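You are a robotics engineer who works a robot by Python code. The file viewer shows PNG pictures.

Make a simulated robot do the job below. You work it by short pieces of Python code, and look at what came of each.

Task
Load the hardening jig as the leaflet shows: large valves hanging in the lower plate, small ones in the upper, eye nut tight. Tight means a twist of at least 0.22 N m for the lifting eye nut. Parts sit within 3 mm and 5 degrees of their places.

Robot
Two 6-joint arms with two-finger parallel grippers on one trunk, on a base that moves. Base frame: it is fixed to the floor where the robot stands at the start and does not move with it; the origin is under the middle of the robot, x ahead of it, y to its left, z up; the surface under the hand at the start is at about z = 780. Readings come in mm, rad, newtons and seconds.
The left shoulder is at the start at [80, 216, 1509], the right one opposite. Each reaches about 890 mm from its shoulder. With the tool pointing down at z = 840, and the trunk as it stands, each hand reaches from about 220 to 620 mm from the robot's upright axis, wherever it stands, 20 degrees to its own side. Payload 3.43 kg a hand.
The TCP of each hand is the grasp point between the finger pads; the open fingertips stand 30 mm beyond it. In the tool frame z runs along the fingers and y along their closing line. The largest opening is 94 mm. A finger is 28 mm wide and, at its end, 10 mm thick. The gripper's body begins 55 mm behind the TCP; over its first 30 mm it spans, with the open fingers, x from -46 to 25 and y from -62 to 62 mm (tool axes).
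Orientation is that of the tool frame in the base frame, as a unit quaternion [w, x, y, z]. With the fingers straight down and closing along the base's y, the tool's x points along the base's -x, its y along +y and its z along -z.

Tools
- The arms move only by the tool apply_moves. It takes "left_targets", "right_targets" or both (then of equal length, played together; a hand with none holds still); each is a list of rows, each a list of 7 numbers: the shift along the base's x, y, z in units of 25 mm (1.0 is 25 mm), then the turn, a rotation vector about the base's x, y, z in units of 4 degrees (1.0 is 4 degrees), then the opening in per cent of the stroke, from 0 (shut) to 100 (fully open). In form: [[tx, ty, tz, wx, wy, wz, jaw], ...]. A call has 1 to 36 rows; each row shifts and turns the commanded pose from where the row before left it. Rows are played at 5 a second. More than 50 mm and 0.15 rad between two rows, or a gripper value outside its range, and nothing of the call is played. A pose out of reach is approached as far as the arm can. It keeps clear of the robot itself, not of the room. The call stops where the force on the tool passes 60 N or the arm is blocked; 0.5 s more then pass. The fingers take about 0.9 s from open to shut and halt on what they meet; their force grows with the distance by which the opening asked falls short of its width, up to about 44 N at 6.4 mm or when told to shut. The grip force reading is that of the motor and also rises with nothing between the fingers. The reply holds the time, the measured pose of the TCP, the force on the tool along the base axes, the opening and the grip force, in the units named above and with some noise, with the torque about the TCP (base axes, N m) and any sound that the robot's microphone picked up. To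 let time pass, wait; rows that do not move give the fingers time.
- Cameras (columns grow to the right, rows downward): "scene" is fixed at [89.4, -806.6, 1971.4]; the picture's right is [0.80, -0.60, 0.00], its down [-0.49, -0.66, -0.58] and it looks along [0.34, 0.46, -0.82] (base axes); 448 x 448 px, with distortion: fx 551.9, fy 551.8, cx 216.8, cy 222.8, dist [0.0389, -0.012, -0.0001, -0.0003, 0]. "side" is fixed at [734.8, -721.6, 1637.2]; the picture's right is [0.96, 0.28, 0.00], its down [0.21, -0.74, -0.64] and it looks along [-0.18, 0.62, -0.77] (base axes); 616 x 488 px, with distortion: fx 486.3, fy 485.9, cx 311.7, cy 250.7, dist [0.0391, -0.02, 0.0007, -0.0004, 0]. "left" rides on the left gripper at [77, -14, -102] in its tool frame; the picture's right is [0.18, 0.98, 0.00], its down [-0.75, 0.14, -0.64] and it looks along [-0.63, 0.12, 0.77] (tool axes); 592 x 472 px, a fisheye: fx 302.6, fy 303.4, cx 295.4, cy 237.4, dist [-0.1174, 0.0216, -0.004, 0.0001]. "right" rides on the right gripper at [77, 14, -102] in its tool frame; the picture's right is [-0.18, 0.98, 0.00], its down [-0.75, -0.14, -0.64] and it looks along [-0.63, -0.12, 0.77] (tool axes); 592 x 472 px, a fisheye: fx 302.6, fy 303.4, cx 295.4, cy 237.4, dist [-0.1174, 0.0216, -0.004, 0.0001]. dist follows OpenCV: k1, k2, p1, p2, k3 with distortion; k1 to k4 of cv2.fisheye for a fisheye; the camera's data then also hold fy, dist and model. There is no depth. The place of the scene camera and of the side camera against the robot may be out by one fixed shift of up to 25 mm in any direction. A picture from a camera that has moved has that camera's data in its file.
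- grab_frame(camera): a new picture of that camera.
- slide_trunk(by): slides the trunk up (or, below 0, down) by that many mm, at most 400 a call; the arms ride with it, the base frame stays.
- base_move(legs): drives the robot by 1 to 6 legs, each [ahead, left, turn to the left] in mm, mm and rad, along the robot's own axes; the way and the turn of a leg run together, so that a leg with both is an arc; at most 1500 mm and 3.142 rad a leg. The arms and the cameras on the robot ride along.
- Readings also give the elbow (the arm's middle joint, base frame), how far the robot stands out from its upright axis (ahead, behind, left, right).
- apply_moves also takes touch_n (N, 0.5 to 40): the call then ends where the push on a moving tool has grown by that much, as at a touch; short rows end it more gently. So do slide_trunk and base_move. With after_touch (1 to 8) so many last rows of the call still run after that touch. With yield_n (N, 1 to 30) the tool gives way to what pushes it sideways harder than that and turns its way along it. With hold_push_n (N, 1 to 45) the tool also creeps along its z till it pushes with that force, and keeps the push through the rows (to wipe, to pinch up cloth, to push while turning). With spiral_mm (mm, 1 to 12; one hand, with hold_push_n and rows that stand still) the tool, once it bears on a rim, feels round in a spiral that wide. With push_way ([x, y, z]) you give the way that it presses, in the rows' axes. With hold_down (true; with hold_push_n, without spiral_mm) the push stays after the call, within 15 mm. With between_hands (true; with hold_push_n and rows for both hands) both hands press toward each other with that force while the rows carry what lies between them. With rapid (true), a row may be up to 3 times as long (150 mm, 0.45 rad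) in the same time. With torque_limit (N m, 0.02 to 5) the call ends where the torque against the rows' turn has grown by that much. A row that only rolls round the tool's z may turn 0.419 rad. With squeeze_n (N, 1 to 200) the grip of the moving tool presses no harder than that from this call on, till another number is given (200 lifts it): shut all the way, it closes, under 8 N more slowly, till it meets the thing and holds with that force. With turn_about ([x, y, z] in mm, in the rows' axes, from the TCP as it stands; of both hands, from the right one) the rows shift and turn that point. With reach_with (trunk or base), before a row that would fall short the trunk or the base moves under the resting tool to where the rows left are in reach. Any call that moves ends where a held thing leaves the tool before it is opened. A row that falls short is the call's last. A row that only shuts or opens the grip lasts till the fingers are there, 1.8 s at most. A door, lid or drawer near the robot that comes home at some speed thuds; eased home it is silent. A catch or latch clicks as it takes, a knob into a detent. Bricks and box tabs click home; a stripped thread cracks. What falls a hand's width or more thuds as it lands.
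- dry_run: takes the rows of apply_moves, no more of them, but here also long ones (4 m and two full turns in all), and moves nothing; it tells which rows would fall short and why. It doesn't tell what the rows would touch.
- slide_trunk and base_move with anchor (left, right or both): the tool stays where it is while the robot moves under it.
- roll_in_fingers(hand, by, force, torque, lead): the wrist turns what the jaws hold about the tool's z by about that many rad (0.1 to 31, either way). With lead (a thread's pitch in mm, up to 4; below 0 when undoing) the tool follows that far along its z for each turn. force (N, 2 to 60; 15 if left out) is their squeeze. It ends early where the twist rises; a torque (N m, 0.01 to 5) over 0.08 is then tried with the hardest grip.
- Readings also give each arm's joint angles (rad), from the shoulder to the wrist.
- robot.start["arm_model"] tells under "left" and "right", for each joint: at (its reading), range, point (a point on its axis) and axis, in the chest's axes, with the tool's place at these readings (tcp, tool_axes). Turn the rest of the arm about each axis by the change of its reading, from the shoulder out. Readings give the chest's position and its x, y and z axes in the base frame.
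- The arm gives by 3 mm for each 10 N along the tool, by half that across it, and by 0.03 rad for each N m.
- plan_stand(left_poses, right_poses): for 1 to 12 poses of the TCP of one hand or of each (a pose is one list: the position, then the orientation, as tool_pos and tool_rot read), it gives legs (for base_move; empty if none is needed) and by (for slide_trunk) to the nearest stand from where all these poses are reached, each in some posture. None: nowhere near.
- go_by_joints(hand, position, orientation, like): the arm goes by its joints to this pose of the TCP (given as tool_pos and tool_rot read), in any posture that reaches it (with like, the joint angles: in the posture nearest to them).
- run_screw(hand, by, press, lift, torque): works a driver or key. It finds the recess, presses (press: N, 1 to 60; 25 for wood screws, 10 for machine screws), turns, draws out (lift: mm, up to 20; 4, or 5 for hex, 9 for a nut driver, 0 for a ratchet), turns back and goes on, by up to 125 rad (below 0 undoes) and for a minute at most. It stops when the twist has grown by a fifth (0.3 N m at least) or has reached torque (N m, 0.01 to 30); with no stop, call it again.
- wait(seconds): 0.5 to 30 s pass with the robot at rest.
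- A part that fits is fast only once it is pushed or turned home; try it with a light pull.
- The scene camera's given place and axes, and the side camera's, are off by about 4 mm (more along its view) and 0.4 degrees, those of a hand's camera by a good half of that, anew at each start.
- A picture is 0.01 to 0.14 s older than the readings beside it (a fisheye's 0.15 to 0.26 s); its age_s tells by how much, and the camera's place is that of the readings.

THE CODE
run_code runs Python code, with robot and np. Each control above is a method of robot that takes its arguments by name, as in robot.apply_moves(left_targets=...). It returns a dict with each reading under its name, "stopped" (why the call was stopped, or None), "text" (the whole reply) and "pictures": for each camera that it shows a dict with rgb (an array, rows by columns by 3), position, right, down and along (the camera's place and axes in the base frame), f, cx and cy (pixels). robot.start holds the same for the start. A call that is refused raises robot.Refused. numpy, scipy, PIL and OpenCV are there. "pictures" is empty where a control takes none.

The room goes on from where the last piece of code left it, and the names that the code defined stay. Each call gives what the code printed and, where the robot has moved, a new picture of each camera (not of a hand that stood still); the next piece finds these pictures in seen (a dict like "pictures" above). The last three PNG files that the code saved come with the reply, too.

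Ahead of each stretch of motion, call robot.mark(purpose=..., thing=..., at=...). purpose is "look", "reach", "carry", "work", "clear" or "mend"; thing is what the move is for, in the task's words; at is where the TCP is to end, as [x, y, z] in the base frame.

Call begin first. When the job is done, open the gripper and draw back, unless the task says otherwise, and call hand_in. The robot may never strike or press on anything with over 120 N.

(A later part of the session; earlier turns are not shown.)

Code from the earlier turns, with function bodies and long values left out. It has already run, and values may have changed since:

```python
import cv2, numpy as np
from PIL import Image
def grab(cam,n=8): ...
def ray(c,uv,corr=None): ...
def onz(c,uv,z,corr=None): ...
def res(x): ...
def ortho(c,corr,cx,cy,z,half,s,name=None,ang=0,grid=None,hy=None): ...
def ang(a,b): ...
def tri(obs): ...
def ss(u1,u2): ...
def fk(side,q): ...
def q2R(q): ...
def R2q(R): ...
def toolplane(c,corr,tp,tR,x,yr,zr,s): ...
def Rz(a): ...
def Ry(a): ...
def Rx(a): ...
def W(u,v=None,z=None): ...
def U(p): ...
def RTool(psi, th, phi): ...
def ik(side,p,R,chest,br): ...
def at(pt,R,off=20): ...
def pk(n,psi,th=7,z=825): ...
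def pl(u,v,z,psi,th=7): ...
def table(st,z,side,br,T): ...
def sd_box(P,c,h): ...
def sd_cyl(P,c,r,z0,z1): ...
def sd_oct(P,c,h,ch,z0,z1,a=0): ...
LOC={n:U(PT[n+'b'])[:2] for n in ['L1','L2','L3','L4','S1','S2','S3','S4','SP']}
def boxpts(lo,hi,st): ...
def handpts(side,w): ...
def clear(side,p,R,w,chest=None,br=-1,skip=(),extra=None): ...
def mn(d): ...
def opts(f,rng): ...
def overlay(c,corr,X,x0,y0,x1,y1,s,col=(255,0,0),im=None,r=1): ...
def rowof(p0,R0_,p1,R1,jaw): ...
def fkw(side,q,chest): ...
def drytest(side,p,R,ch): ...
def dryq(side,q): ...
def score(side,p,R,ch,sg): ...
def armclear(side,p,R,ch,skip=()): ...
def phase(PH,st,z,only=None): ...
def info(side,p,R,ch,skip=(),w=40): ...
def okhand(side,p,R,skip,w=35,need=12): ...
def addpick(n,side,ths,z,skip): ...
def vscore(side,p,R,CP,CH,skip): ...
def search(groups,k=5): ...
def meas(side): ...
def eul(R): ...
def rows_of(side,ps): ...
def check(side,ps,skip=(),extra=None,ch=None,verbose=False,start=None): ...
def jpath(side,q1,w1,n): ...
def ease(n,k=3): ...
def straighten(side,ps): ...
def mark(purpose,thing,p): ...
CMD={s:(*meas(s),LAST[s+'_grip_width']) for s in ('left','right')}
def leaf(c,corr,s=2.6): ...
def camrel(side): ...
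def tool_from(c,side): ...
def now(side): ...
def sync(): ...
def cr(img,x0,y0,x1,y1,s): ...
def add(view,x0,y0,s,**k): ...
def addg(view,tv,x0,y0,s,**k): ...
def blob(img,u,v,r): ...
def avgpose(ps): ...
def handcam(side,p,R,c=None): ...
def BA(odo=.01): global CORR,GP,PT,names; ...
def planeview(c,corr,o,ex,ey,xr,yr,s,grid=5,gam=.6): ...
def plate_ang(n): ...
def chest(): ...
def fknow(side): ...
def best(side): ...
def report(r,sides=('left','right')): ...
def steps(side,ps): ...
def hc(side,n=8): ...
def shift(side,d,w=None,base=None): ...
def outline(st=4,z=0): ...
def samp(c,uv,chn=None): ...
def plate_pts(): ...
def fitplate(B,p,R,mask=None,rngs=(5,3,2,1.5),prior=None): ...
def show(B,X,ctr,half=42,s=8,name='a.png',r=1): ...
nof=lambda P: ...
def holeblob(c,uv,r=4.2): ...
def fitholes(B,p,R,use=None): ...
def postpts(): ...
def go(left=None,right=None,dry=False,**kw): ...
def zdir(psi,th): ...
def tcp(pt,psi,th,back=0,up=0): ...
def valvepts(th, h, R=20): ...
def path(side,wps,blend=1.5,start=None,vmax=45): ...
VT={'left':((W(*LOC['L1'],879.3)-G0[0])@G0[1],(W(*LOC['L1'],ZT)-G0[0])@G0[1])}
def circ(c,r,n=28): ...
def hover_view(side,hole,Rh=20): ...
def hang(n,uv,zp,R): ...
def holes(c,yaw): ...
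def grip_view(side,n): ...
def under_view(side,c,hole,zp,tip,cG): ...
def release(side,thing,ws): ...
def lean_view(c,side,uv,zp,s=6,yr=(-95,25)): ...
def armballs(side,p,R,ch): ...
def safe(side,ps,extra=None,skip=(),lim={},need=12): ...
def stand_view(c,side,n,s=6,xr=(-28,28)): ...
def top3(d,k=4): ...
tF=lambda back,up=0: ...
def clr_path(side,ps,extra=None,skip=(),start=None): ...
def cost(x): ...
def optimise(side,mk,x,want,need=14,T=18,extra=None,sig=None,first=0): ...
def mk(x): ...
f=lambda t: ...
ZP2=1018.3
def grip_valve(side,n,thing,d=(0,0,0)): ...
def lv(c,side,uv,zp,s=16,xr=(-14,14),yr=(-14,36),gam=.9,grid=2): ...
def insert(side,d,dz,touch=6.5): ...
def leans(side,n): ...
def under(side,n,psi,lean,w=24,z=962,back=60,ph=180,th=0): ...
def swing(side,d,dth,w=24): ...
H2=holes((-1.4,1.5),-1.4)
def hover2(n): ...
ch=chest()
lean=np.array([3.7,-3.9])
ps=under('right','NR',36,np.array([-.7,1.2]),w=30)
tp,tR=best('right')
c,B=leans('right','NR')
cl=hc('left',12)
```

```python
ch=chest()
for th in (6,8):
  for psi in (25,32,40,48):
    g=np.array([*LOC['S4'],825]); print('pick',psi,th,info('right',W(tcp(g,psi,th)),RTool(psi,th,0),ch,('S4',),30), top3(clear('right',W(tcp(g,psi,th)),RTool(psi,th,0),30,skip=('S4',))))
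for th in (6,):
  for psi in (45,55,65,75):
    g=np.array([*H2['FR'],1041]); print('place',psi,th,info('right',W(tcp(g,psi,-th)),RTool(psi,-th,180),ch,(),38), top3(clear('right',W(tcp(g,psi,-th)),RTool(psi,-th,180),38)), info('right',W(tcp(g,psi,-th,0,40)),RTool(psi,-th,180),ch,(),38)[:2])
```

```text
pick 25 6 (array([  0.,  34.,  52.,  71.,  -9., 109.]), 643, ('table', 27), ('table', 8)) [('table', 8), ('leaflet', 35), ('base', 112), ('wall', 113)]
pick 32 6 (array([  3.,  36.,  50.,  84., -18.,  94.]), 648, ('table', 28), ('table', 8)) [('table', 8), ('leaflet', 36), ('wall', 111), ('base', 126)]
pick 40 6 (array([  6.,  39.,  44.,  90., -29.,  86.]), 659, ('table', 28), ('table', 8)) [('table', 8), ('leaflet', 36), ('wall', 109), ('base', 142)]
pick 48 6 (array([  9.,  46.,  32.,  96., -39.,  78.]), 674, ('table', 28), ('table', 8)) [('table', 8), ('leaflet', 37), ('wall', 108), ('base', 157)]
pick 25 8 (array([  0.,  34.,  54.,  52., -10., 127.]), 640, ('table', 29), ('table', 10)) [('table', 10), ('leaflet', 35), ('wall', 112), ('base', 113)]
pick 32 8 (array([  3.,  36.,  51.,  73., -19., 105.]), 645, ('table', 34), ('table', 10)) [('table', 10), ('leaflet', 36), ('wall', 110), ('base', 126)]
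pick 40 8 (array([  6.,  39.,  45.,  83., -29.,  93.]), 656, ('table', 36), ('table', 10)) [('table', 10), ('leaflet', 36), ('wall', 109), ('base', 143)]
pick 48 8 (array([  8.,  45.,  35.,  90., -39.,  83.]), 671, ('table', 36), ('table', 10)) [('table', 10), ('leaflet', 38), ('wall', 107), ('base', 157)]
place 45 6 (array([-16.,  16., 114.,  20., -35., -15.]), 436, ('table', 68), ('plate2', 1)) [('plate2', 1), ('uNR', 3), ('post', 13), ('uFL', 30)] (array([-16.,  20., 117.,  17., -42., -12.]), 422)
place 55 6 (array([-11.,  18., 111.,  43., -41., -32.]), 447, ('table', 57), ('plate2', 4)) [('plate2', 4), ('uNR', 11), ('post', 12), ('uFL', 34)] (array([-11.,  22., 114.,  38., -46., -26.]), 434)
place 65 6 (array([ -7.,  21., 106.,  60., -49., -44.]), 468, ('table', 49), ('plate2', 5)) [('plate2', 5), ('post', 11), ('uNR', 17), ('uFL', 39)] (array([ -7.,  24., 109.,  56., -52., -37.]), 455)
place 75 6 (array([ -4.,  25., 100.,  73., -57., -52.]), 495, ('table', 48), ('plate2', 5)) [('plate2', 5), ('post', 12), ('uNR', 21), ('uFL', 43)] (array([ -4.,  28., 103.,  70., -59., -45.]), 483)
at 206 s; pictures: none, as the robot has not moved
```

```python
psi,th=38,6; g=np.array([*LOC['S4'],824.5]); p0=U(CMD['right'][0])
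ps=path('right',[(2.5,p0-42*zdir(36,0)+[0,0,2],[36,0,182],None),
  (4,[-25,-165,962],[38,2,228],30),
  (4,tcp(g,psi,th,60,70)+[-15,0,0],[psi+2,th+2,340],30),
  (2.5,tcp(g,psi,th,24,14),[psi,th,360],None),
  (3,tcp(g,psi,th),None,None)],blend=1.5)
check('right',ps,verbose=True)
safe('right',ps,lim={'table':7,'S4':9,'uNR':5})
go(right=ps,dry=True)
```

```text
0 [-59. -47. 962.] [  36.   -0. -180.] 26 [-29.   3. 120. -19. -34.  16.]
1 [-71. -56. 963.] [  36.   -0. -179.] 26 [-30.   1. 122. -19. -35.  17.]
2 [-82. -66. 964.] [  36.    0. -178.] 26 [-30.  -1. 125. -20. -35.  19.]
3 [-80. -80. 964.] [  36.    0. -172.] 26 [-28.  -3. 127. -15. -35.  20.]
4 [-69. -97. 963.] [  37.    1. -164.] 27 [-24.  -3. 127.  -8. -35.  22.]
5 [ -58. -114.  963.] [  37.    1. -156.] 28 [-20.  -3. 128.   0. -35.  24.]
6 [ -47. -132.  963.] [  37.    1. -148.] 29 [-15.  -3. 128.   8. -36.  26.]
7 [ -36. -149.  962.] [  38.    2. -140.] 29 [-11.  -3. 128.  15. -38.  28.]
8 [ -23. -163.  961.] [  38.    2. -132.] 30 [ -8.  -2. 127.  21. -39.  31.]
9 [  -8. -169.  957.] [  38.    2. -123.] 30 [ -5.  -1. 125.  25. -39.  36.]
10 [   8. -172.  952.] [  38.    3. -115.] 30 [ -4.   1. 122.  28. -40.  42.]
11 [  23. -175.  947.] [  38.    3. -107.] 30 [ -2.   3. 120.  30. -40.  48.]
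12 [  39. -179.  943.] [ 39.   4. -99.] 30 [ -1.   5. 117.  33. -40.  53.]
13 [  55. -182.  938.] [ 39.   4. -91.] 30 [  1.   7. 114.  35. -40.  59.]
14 [  71. -185.  933.] [ 39.   5. -82.] 30 [  2.   9. 110.  38. -41.  65.]
15 [  87. -189.  928.] [ 39.   5. -74.] 30 [  3.  11. 107.  40. -41.  71.]
16 [ 102. -192.  923.] [ 39.   6. -66.] 30 [  4.  13. 104.  42. -41.  77.]
17 [ 118. -196.  919.] [ 39.   6. -58.] 30 [  5.  15. 100.  44. -41.  83.]
18 [ 134. -199.  914.] [ 39.   6. -50.] 30 [  6.  17.  97.  46. -41.  89.]
19 [ 150. -202.  909.] [ 40.   7. -41.] 30 [  7.  19.  93.  48. -40.  94.]
20 [ 166. -206.  904.] [ 40.   7. -33.] 30 [  7.  21.  89.  50. -40. 100.]
21 [ 182. -209.  899.] [ 40.   8. -25.] 30 [  8.  24.  84.  52. -40. 105.]
22 [ 198. -207.  887.] [ 40.   8. -17.] 30 [  8.  26.  79.  56. -38. 109.]
23 [ 215. -199.  866.] [39.  7. -9.] 30 [  7.  28.  70.  63. -33. 109.]
24 [ 230. -191.  846.] [38.  6. -2.] 30 [  7.  32.  61.  72. -29. 105.]
25 [ 240. -185.  837.] [38.  6. -0.] 30 [  6.  34.  55.  79. -27.  99.]
26 [ 246. -180.  832.] [38.  6. -0.] 30 [  6.  36.  51.  83. -27.  95.]
27 [ 252. -176.  828.] [38.  6. -0.] 30 [  5.  38.  47.  87. -26.  90.]
28 [ 254. -174.  826.] [38.  6. -0.] 30 [  5.  38.  45.  89. -26.  88.]
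right 29 rows; min [-30.  -3.  45. -20. -41.  16.] max [  8.  38. 128.  89. -26. 109.] step [4. 3. 9. 9. 5. 6.] D 366 656 j2m 46
   hand [('uNR', 7, 0), ('table', 7, 28), ('S4', 11, 28), ('post', 30, 0)] arm [('table', 18, 20)]
right 29 rows; min [-30.  -3.  45. -20. -41.  16.] max [  8.  38. 128.  89. -26. 109.] step [4. 3. 9. 9. 5. 6.] D 366 656 j2m 46
   hand [('uNR', 7, 0), ('table', 7, 28), ('S4', 11, 28), ('post', 30, 0)] arm [('table', 18, 20)]
   max step 28.1 mm 0.143 rad
dry: every row is in reach
at 206 s; pictures: scene, side
```

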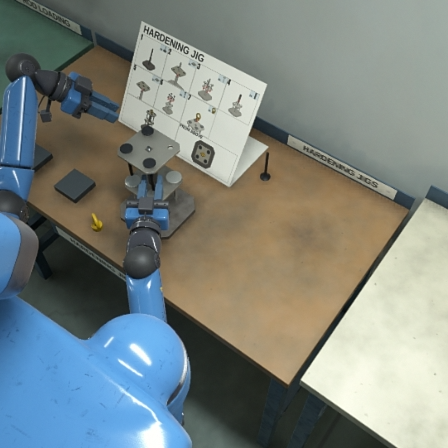

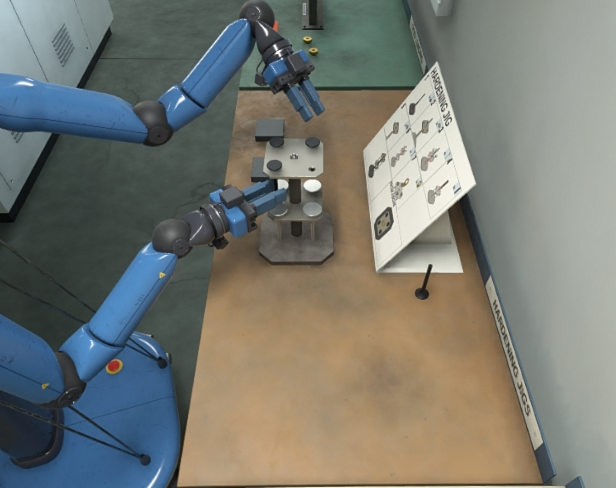

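```python
ps=path('right',[(2.5,p0-42*zdir(36,0)+[0,0,3],[36,0,182],None),
  (4,[-25,-165,972],[38,5,228],30),
  (4,tcp(g,psi,th,55,85)+[-10,0,0],[psi+2,th+6,340],30),
  (3,tcp(g,psi,th,24,14),[psi,th+1,360],None),
  (3,tcp(g,psi,th),[psi,th,360],None)],blend=1.5)
safe('right',ps,lim={'table':7,'S4':9,'uNR':5})
mark('reach','small valve',ps[-1][0]); r=go(right=ps)
c=grip_view('right','S4')
B={c_:grab(c_,12) for c_ in ('scene','side')}; cl=hc('left',12)
Image.fromarray(np.hstack([lean_view(cc,s,H2['NR'],ZP2,s=6,yr=(-105,25)) for s,cc in (('left',cl),('side',B['side']),('scene',B['scene']))])).save('a.png')
```

```text
right 29 rows; min [-30.  -3.  45. -19. -47.  16.] max [  8.  38. 130.  89. -26. 116.] step [ 4.  2.  8. 10.  6.  7.] D 357 656 j2m 47
   hand [('uNR', 7, 0), ('table', 7, 28), ('S4', 11, 28), ('plate2', 29, 4)] arm [('table', 26, 24)]
   max step 27.0 mm 0.146 rad
t 212.7 stopped None [] trunk 328.0
  right [ 252.7  -174.87  826.34] [38.12  5.93  0.16] err [-0.94 -0.65 -0.14] [0.16 0.05 0.11] rd-fk [-1.2  0.3 -1. ] 
    w 28.8 gf 0.2 F [ 0.38 -0.84  0.2 ] T [-0.02 -0.01  0.  ]
stem in tool [-0.61  0.11 20.21]
view right = [-0.99 -0.11]
view right = [1.   0.09]
view right = [ 0.74 -0.67]
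at 213 s; pictures: scene, right, side, b.png, a.png
```

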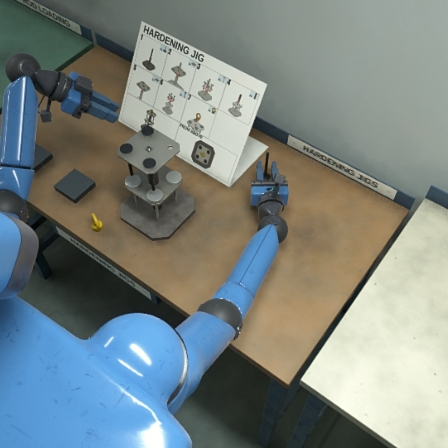

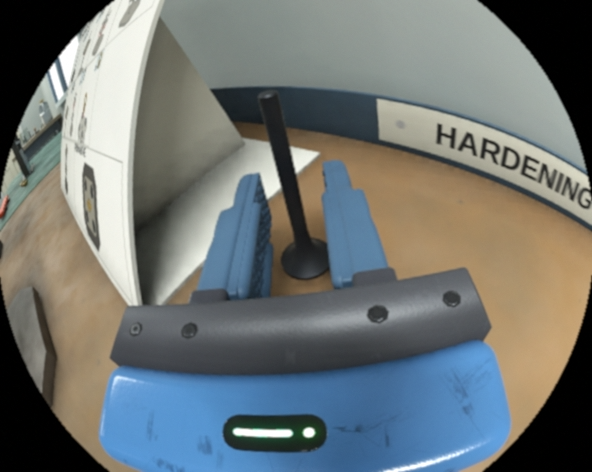

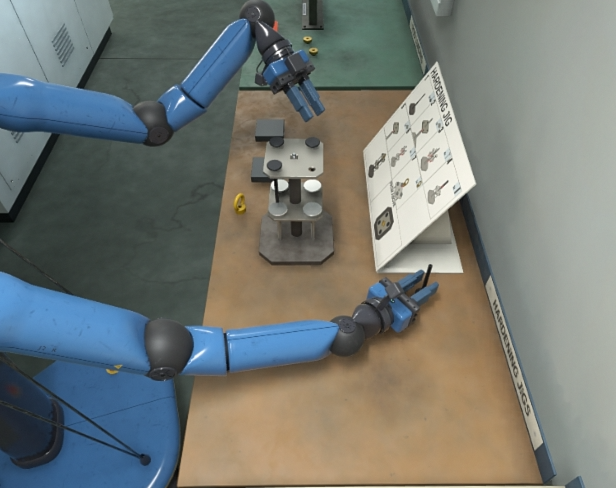

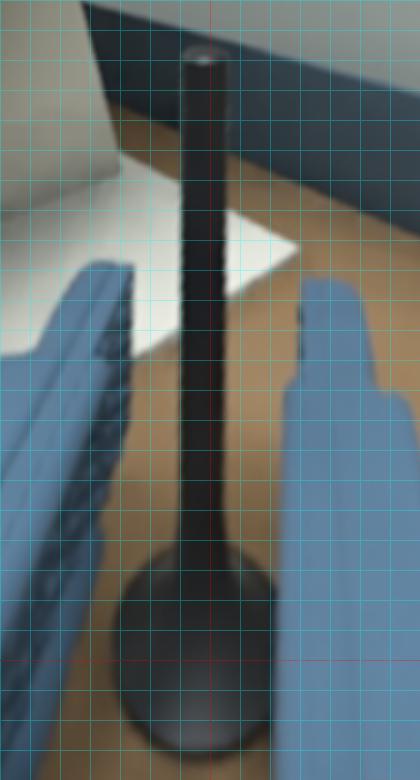

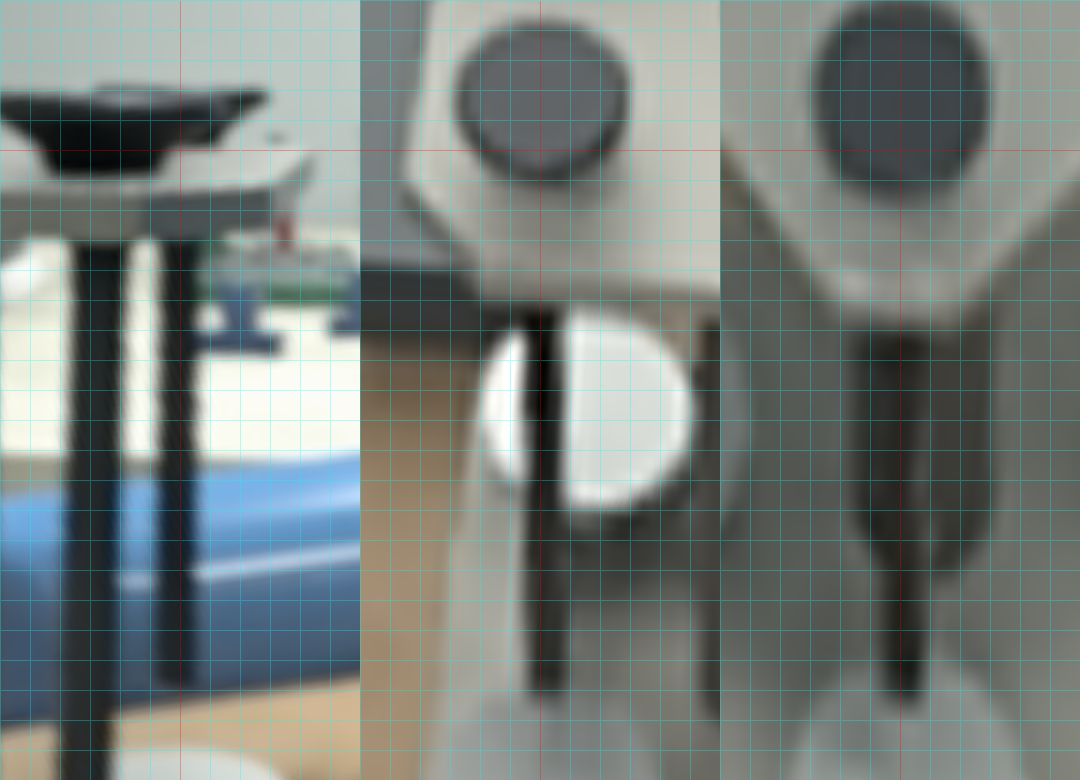

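```python
LOC['S4']=LOC['S4']+1.1*np.array([-.62,.79])
c=grip_valve('right','S4','small valve',(-0.2,1.0,0))
print(VT['right'])
pp,tt=64,-6; gp=np.array([*(H2['FR']+[.7,.7]),1041]); p0=U(CMD['right'][0])
ps=path('right',[(2.5,p0+[-14,-12,40],[39,8,-4],None),
  (4,[130,-195,1000],[50,5,-75],None),
  (4,tcp(gp,pp,tt,30,62)+[12,0,0],[pp-2,tt+1,-168],None),
  (2.5,tcp(gp,pp,tt,2,50),[pp,tt,-180],None),
  (2,tcp(gp,pp,tt,0,40),None,None)],blend=1.5)
check('right',ps,extra=valvepts(6,45,15),verbose=True)
safe('right',ps,extra=valvepts(6,45,15),lim={'table':0.5,'plate2':6}); go(right=ps,dry=True)
```

```text
t 213.6 stopped None [] trunk 328.0
  right [ 253.13 -174.28  826.09] [38.15  5.98  0.12] err [-0.32 -1.07 -0.4 ] [0.11 0.06 0.14] rd-fk [-0.1  0.4 -1.1] 
    w 6.7 gf 43.6 F [-0.38  0.84 -0.6 ] T [ 0.    0.   -0.01]
tip in tool [54.94 -0.9  13.7 ]
(array([54.94, -0.9 , 13.7 ]), array([-44.52,  -0.7 ,  24.12]))
0 [ 252. -175.  832.] [38.  6. -1.] 0 [  5.  38.  48.  85. -26.  92.]
1 [ 247. -179.  846.] [38.  7. -2.] 0 [  6.  36.  54.  75. -28. 102.]
2 [ 240. -184.  862.] [39.  8. -4.] 0 [  6.  34.  60.  67. -30. 109.]
3 [ 231. -186.  877.] [ 40.   8. -10.] 0 [  7.  32.  66.  62. -33. 109.]
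4 [ 218. -187.  892.] [ 41.   7. -18.] 0 [  7.  31.  72.  59. -36. 105.]
5 [ 206. -188.  907.] [ 42.   7. -26.] 0 [  7.  29.  77.  57. -39. 100.]
6 [ 194. -189.  922.] [ 44.   7. -34.] 0 [  7.  28.  81.  56. -42.  95.]
7 [ 181. -190.  937.] [ 45.   6. -42.] 0 [  8.  27.  86.  55. -45.  89.]
8 [ 169. -192.  952.] [ 46.   6. -50.] 0 [  8.  26.  90.  54. -48.  83.]
9 [ 157. -193.  967.] [ 47.   6. -58.] 0 [  8.  25.  93.  53. -51.  77.]
10 [ 144. -194.  982.] [ 49.   5. -66.] 0 [  9.  25.  97.  53. -53.  71.]
11 [ 132. -193.  997.] [ 50.   5. -74.] 0 [  9.  24. 100.  53. -55.  65.]
12 [ 122. -187. 1007.] [ 51.   4. -82.] 0 [  8.  24. 102.  53. -56.  58.]
13 [ 113. -176. 1016.] [ 52.   3. -90.] 0 [  7.  24. 104.  53. -56.  51.]
14 [ 104. -166. 1025.] [ 53.   3. -98.] 0 [  6.  24. 105.  53. -57.  44.]
15 [  95. -156. 1034.] [  54.    2. -106.] 0 [  5.  24. 107.  53. -57.  36.]
16 [  86. -146. 1042.] [  55.    1. -114.] 0 [  4.  23. 108.  53. -57.  29.]
17 [  77. -136. 1051.] [  56.   -0. -122.] 0 [  3.  23. 109.  53. -56.  22.]
18 [  68. -126. 1060.] [  57.   -1. -130.] 0 [  1.  24. 110.  52. -56.  15.]
19 [  59. -116. 1069.] [  58.   -2. -138.] 0 [  0.  24. 111.  52. -56.   8.]
20 [  49. -106. 1077.] [  59.   -3. -146.] 0 [ -1.  24. 112.  52. -56.   1.]
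21 [  40.  -96. 1086.] [  60.   -4. -154.] 0 [ -3.  24. 113.  51. -56.  -6.]
22 [  31.  -86. 1095.] [  61.   -4. -162.] 0 [ -4.  24. 114.  51. -56. -14.]
23 [  26.  -76. 1098.] [  62.   -5. -169.] 0 [ -5.  25. 114.  51. -55. -20.]
24 [  25.  -66. 1095.] [  63.   -6. -174.] 0 [ -6.  25. 113.  52. -54. -27.]
25 [  25.  -57. 1090.] [  64.   -6. -178.] 0 [ -7.  25. 111.  53. -53. -33.]
26 [  26.  -53. 1085.] [  64.   -6. -180.] 0 [ -7.  25. 110.  54. -52. -35.]
27 [  26.  -52. 1081.] [  64.   -6. -180.] 0 [ -7.  24. 110.  54. -51. -36.]
28 [  26.  -52. 1079.] [  64.   -6. -180.] 0 [ -7.  24. 110.  54. -51. -36.]
right 29 rows; min [ -7.  23.  48.  51. -57. -36.] max [  9.  38. 114.  85. -26. 109.] step [ 1.  2.  6. 10.  3.  9.] D 434 651 j2m 65
   hand [('table', 3, 0), ('plate2', 8, 28), ('uNR', 32, 28), ('post', 37, 28)] arm [('table', 31, 0)]
right 29 rows; min [ -7.  23.  48.  51. -57. -36.] max [  9.  38. 114.  85. -26. 109.] step [ 1.  2.  6. 10.  3.  9.] D 434 651 j2m 65
   hand [('table', 3, 0), ('plate2', 8, 28), ('uNR', 32, 28), ('post', 37, 28)] arm [('table', 31, 0)]
   max step 19.5 mm 0.144 rad
dry: every row is in reach
at 214 s; pictures: scene, right, side
```

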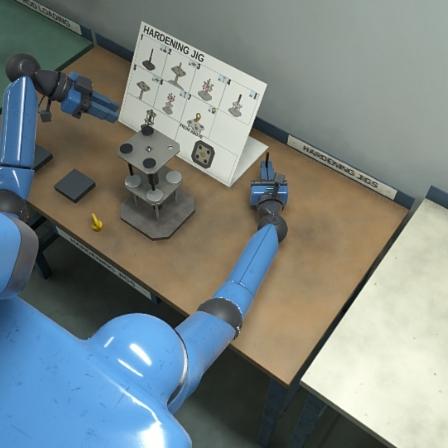

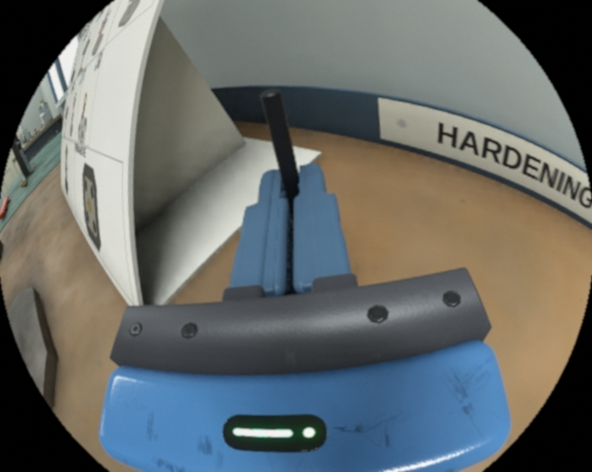

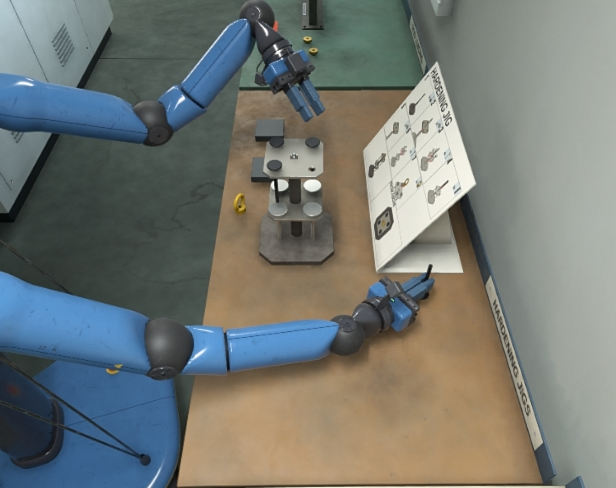

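```python
mark('carry','small valve',W(tcp(gp,pp,tt))); r=go(right=ps)
B,c,cl=hover2('FR')
```

```text
t 219.9 stopped None [] trunk 328.0
  right [  25.38  -52.5  1080.46] [  63.65   -5.98 -179.88] err [-0.74 -0.84  1.45] [ 0.03  0.12 -0.34] rd-fk [-0.6  0.2 -2.4] 
    w 6.7 gf 43.8 F [-0.19  0.06 -1.2 ] T [0.   0.   0.02]
tip [  33.86  -35.11 1027.25] hole [ 33.71 -35.37]
scene view right = [ 0.7  -0.71]
side view right = [ 1.   -0.01]
right view right = [ 0.83 -0.55]
left view right = [-0.94 -0.34]
at 220 s; pictures: scene, right, side, a.png
```

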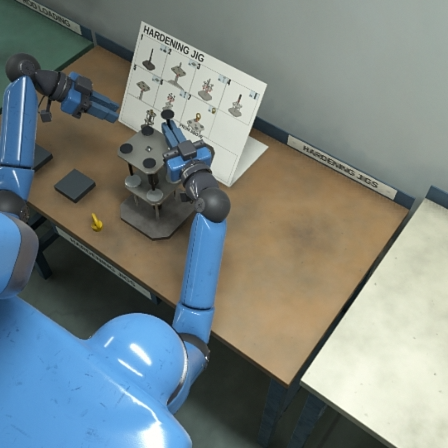

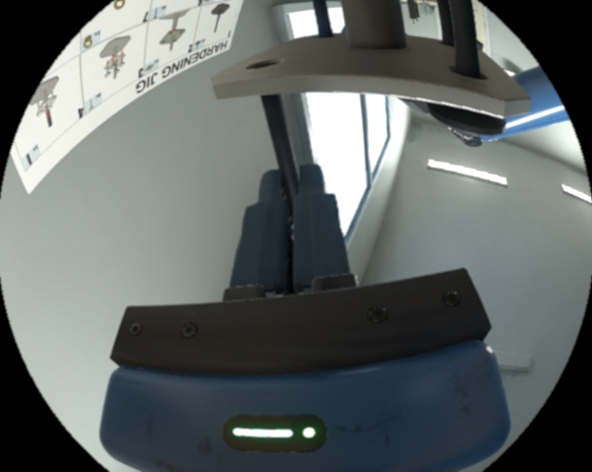

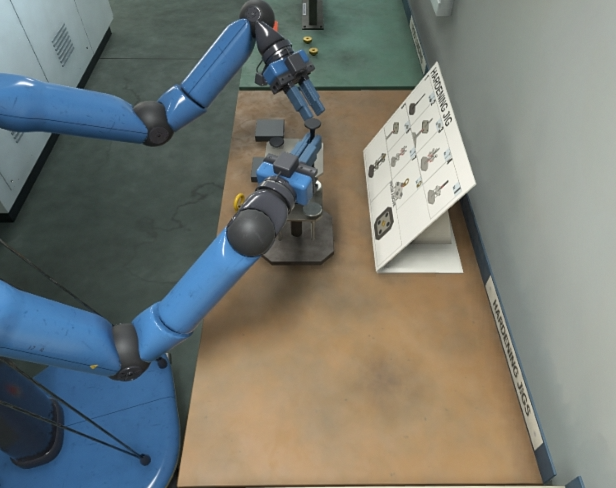

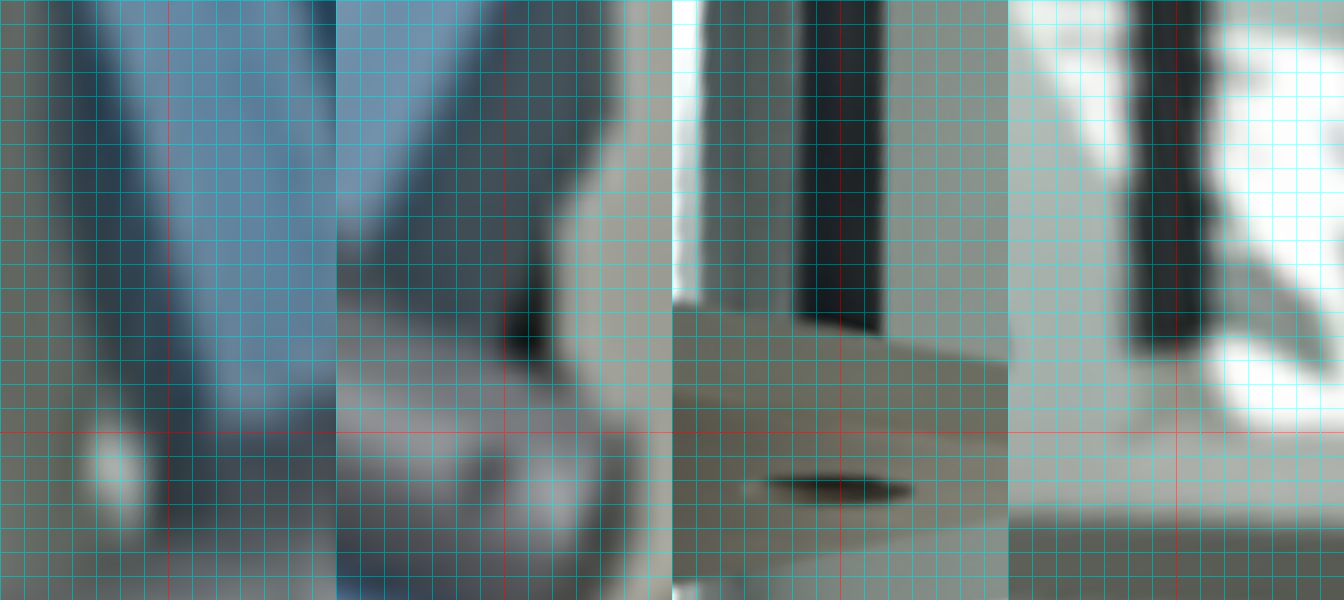

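```python
r=insert('right',(-0.6,0.4),39)
tp,tR=best('right'); print('tip',U(tp+tR@(VT['right'][0]*[1,0,1])))
F=[v for k,v in r.items() if k.startswith('right') and 'force' in k and np.ndim(v)==1]; print(F)
if r['ok'] and np.linalg.norm(F[0])<4:
    r=release('right','small valve',(13,24,38))
    c,B=leans('right','FR'); hang('uFR',H2['FR'],ZP2-1,15)
    cl=hc('left',12)
    Image.fromarray(np.hstack([lean_view(cl,'left',H2[n],ZP2,s=6,yr=(-105,25)) for n in ('FR','NR','FL')])).save('b.png')
```

```text
t 222.6 stopped None [] trunk 328.0
  right [  24.12  -52.99 1040.75] [  63.67   -5.91 -179.91] err [-1.41 -1.74  0.73] [-0.05  0.12 -0.32] rd-fk [-0.4  0.9 -0.7] 
    w 6.7 gf 43.7 F [-0.32 -0.01 -1.  ] T [0.   0.01 0.01]
tip [ 32.59 -35.68 987.51]
[[-0.3, -0.1, -1.0]]
t 224.1 stopped None [] trunk 328.0
  right [  24.03  -53.35 1040.99] [  63.63   -5.84 -179.86] err [-1.5  -2.09  0.98] [-0.08  0.19 -0.35] rd-fk [-1.  -0.2 -1.6] 
    w 38.1 gf 0.0 F [0.08 0.29 0.5 ] T [-0.01 -0.01  0.04]
view right = [ 0.83 -0.56]
view right = [ 1.   -0.01]
view right = [ 0.7  -0.71]
view right = [-0.94 -0.34]
view right = [-0.99 -0.11]
view right = [-0.9  -0.44]
at 224 s; pictures: scene, right, side, a.png, b.png
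```

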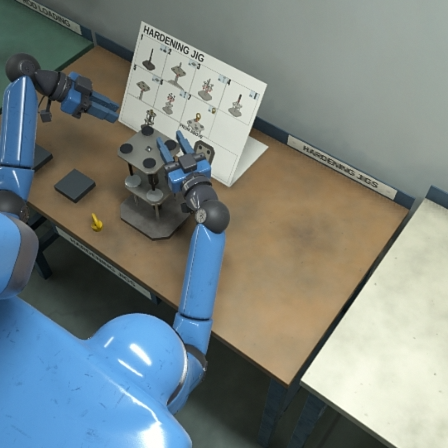

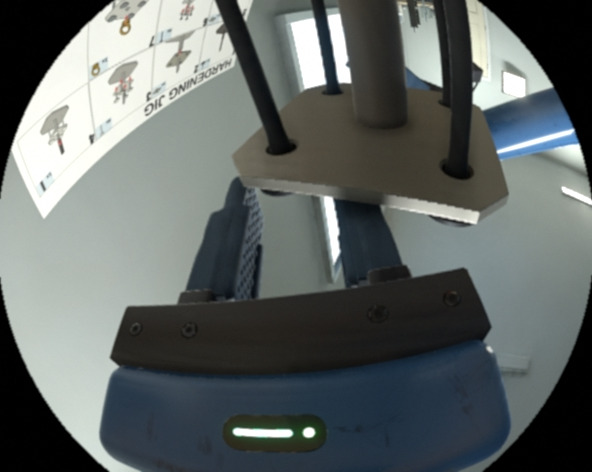

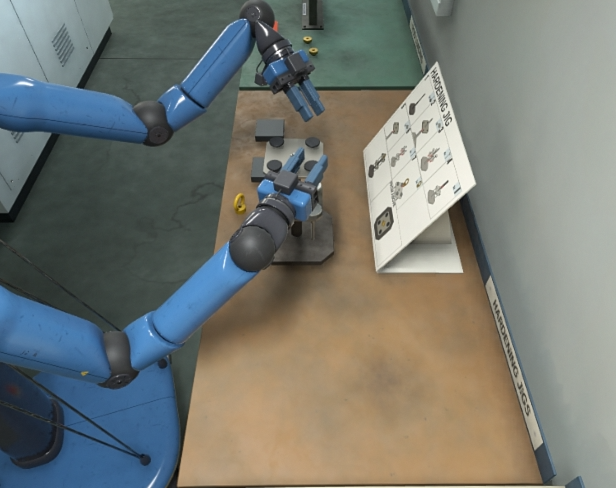

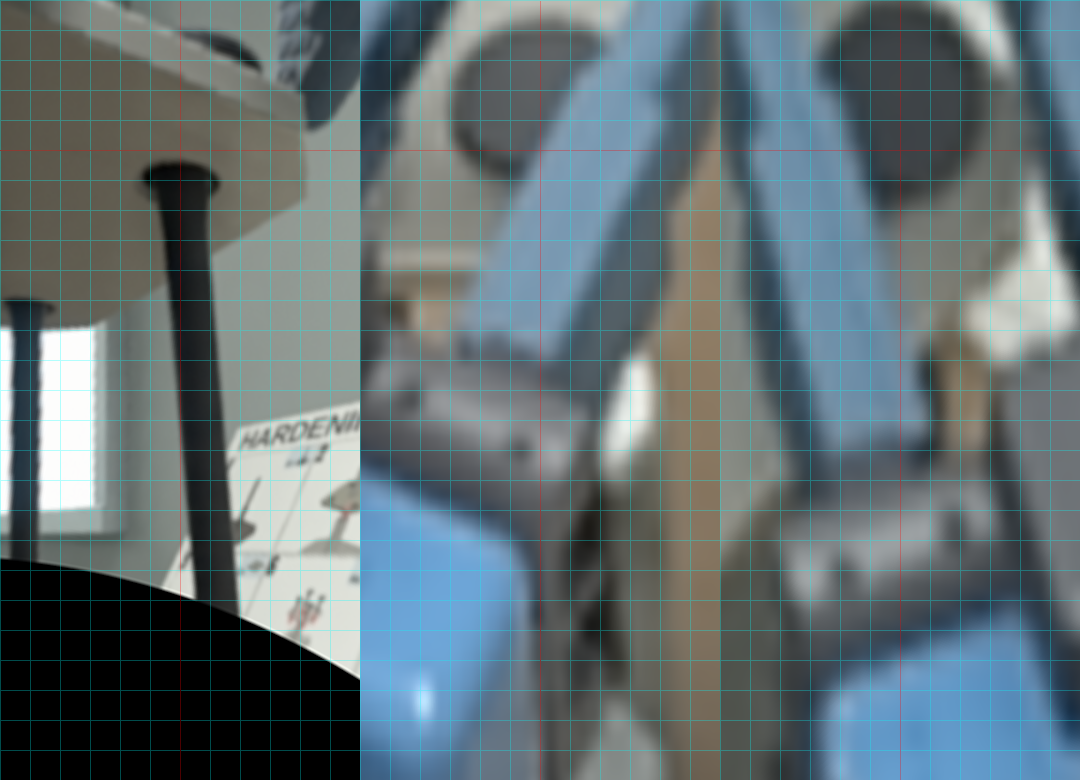

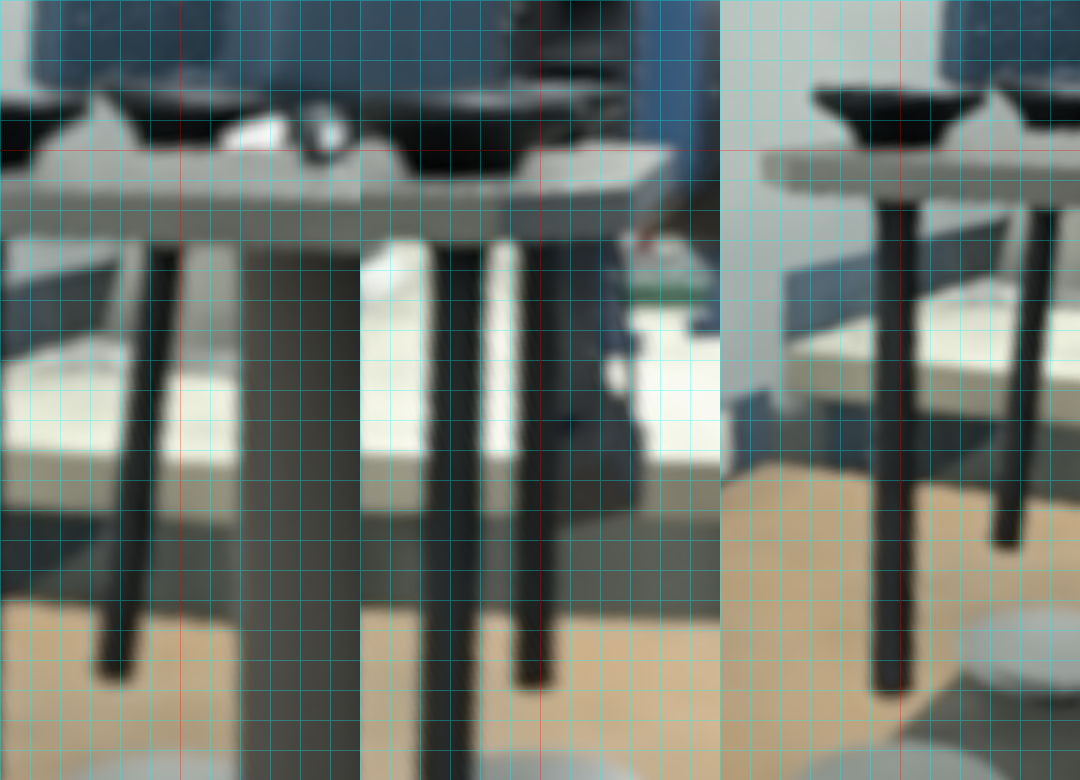

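```python
ch=chest()
for psi in (85,92,100):
  for th in (0,4):
    s=np.array([*H2['FR'],962])
    print(psi,th,info('right',W(tcp(s,psi,th)),RTool(psi,th,180),ch,('uFR',),32),info('right',W(tcp(s,psi,th,56,4)),RTool(psi,th,180),ch,('uFR',),32))
ps=under('right','FR',97,np.array([.6,1.2]),w=32)
check('right',ps,verbose=True); go(right=ps,dry=True)
```

```text
85 0 (array([ -1.,  26.,  87.,  80., -69., -65.]), 546, ('table', 34), ('post', 12)) (array([  5.,  23.,  92.,  82., -74., -64.]), 526, ('table', 30), ('plate2', 39))
85 4 (array([ -1.,  27.,  88.,  76., -71., -61.]), 540, ('table', 40), ('post', 12)) (array([  5.,  24.,  94.,  78., -77., -60.]), 520, ('table', 35), ('plate2', 39))
92 0 (array([ -0.,  30.,  80.,  85., -76., -69.]), 570, ('table', 45), ('post', 15)) (array([  6.,  29.,  84.,  86., -81., -68.]), 557, ('table', 41), ('plate2', 40))
92 4 (array([ -0.,  31.,  82.,  80., -77., -66.]), 564, ('table', 51), ('post', 14)) (array([  6.,  29.,  85.,  82., -83., -65.]), 551, ('table', 47), ('plate2', 40))
100 0 (array([  0.,  36.,  71.,  88., -84., -74.]), 598, ('table', 60), ('post', 18)) (array([  6.,  35.,  72.,  90., -89., -72.]), 593, ('table', 59), ('plate2', 41))
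100 4 (array([  0.,  36.,  73.,  84., -85., -71.]), 593, ('table', 66), ('post', 17)) (array([  6.,  36.,  74.,  86., -90., -70.]), 588, ('table', 63), ('plate2', 41))
0 [  22.  -58. 1041.] [ 64.  -6. 180.] 38 [ -7.  20. 108.  58. -49. -42.]
1 [  13.  -76. 1042.] [ 64.  -5. 180.] 38 [ -5.  18. 112.  58. -52. -40.]
2 [   4.  -96. 1042.] [ 64.  -3. 180.] 38 [ -3.  17. 115.  58. -55. -39.]
3 [   6. -105. 1032.] [ 69.  -3. 180.] 37 [  0.  17. 113.  65. -60. -44.]
4 [  16. -107. 1014.] [ 77.  -2. 180.] 36 [  3.  21. 104.  75. -67. -52.]
5 [  27. -107.  995.] [ 85.  -1. 180.] 34 [  5.  25.  95.  82. -74. -60.]
6 [  37. -108.  977.] [ 92.  -0. 180.] 33 [  6.  29.  84.  87. -81. -66.]
7 [  42. -101.  966.] [ 97.  -0. 180.] 32 [  5.  33.  77.  88. -85. -70.]
8 [ 41. -87. 964.] [ 97.  -0. 180.] 32 [  4.  33.  76.  88. -84. -71.]
9 [ 39. -72. 963.] [ 97.  -0. 180.] 32 [  2.  33.  75.  87. -82. -71.]
10 [ 37. -58. 962.] [ 97.  -0. 180.] 32 [  1.  34.  74.  87. -81. -72.]
11 [ 37. -53. 962.] [ 97.  -0. 180.] 32 [  0.  34.  74.  87. -80. -72.]
right 12 rows; min [ -7.  17.  74.  58. -85. -72.] max [  6.  34. 115.  88. -49. -39.] step [ 3.  5. 11. 10.  8.  8.] D 428 588 j2m 66
   hand [('uFR', 4, 0), ('plate2', 6, 0), ('post', 12, 0), ('uNR', 16, 0)] arm [('table', 39, 5)]
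dry: every row is in reach
at 224 s; pictures: scene, side
```

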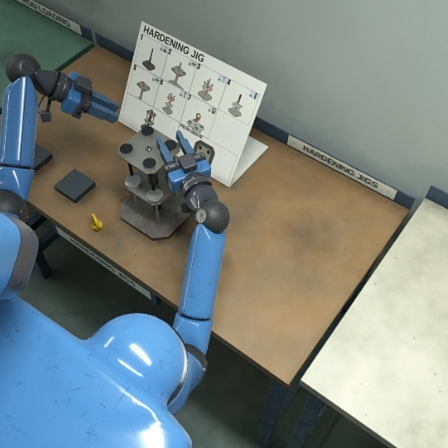

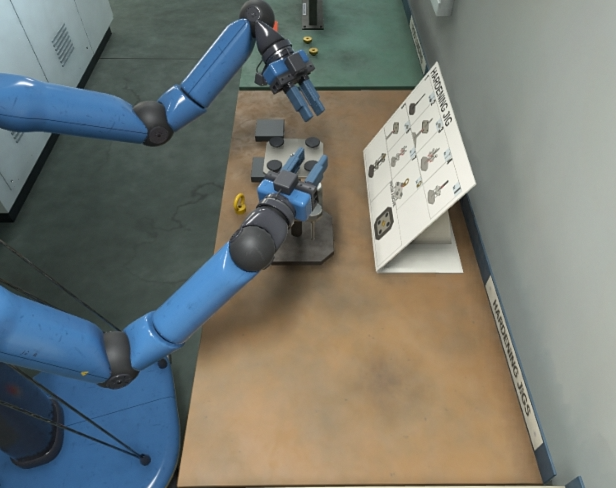

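```python
ps=under('right','FR',97,np.array([.6,1.2]),w=34)
safe('right',ps,lim={'uFR':2.5,'plate2':4,'post':10})
mark('mend','small valve',ps[-1][0]); r=go(right=ps)
c,B=leans('right','FR')
tp,tR=best('right'); print('plumb line in tool',(W(*H2['FR'],962)-tp)@tR)
```

```text
right 12 rows; min [ -7.  17.  74.  58. -85. -72.] max [  6.  34. 115.  88. -49. -39.] step [ 3.  5. 11. 10.  8.  8.] D 428 588 j2m 66
   hand [('uFR', 4, 0), ('plate2', 6, 0), ('post', 12, 0), ('uNR', 16, 0)] arm [('table', 39, 5)]
   max step 21.6 mm 0.139 rad
t 226.9 stopped None [] trunk 328.0
  right [ 36.37 -55.29 962.85] [  96.68    0.14 -179.93] err [-0.21 -2.17  0.85] [-0.15  0.05 -0.32] rd-fk [-0.2 -1.4 -1.9] 
    w 35.1 gf 0.1 F [ 0.69  0.22 -1.1 ] T [ 0.   -0.03 -0.01]
view right = [1. 0.]
view right = [ 1.   -0.01]
view right = [ 0.7  -0.71]
plumb line in tool [ 0.8   0.33 20.09]
at 227 s; pictures: scene, right, side, a.png
```

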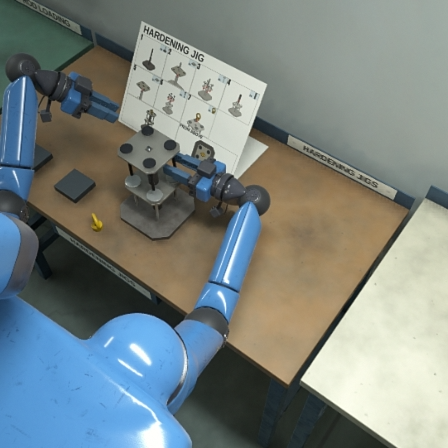

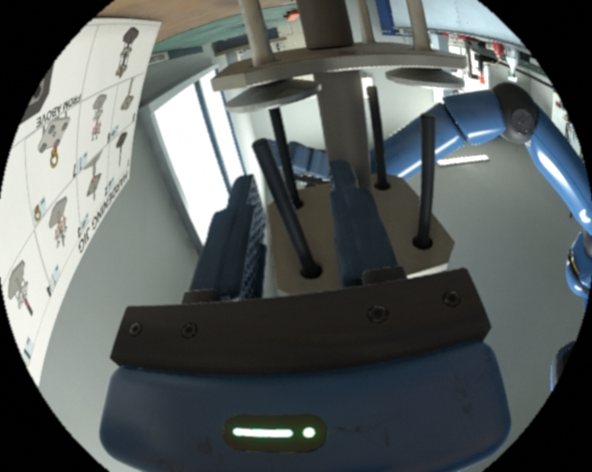

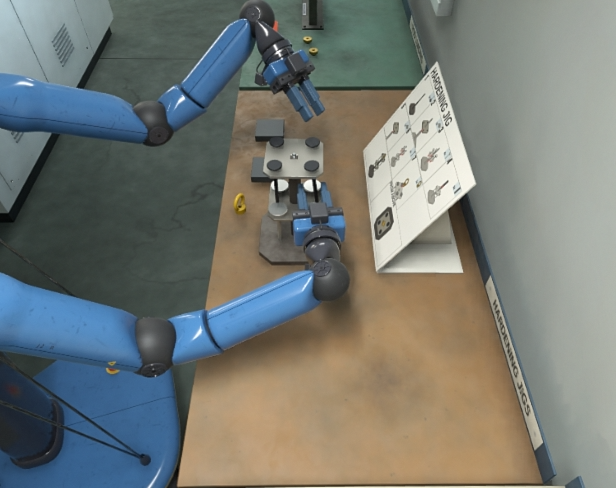

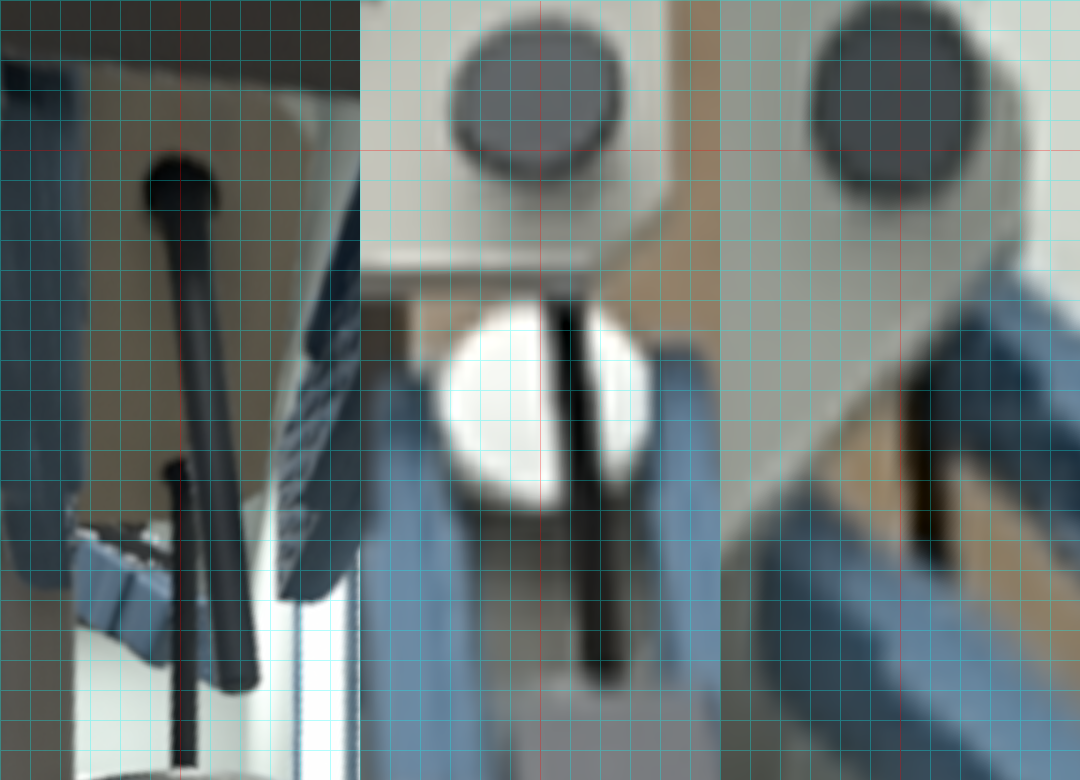

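```python
mark('mend','small valve',CMD['right'][0])
r=go(right=[shift('right',[0,0,0],w) for w in (23,18,13,8.2,26)])
c,B=leans('right','FR'); cl=hc('left',12)
Image.fromarray(np.hstack([lean_view(cl,'left',H2[n],ZP2,s=6,yr=(-105,25)) for n in ('FR',)]+[lean_view(c,'right',H2[n],ZP2,s=6,yr=(-105,25)) for n in ('NR','NL')])).save('b.png')
```

```text
t 229.0 stopped None [] trunk 328.0
  right [ 37.05 -55.84 962.07] [  96.6     0.13 -179.83] err [ 0.47 -2.73  0.07] [-0.14  0.15 -0.4 ] rd-fk [-0.6 -0.6 -1.4] 
    w 26.2 gf 0.0 F [-0.58  0.17 -0.4 ] T [0.01 0.02 0.01]
view right = [1.   0.01]
view right = [ 1.   -0.01]
view right = [ 0.7  -0.71]
view right = [-0.94 -0.34]
view right = [0.86 0.51]
view right = [0.94 0.34]
at 229 s; pictures: scene, right, side, a.png, b.png
```

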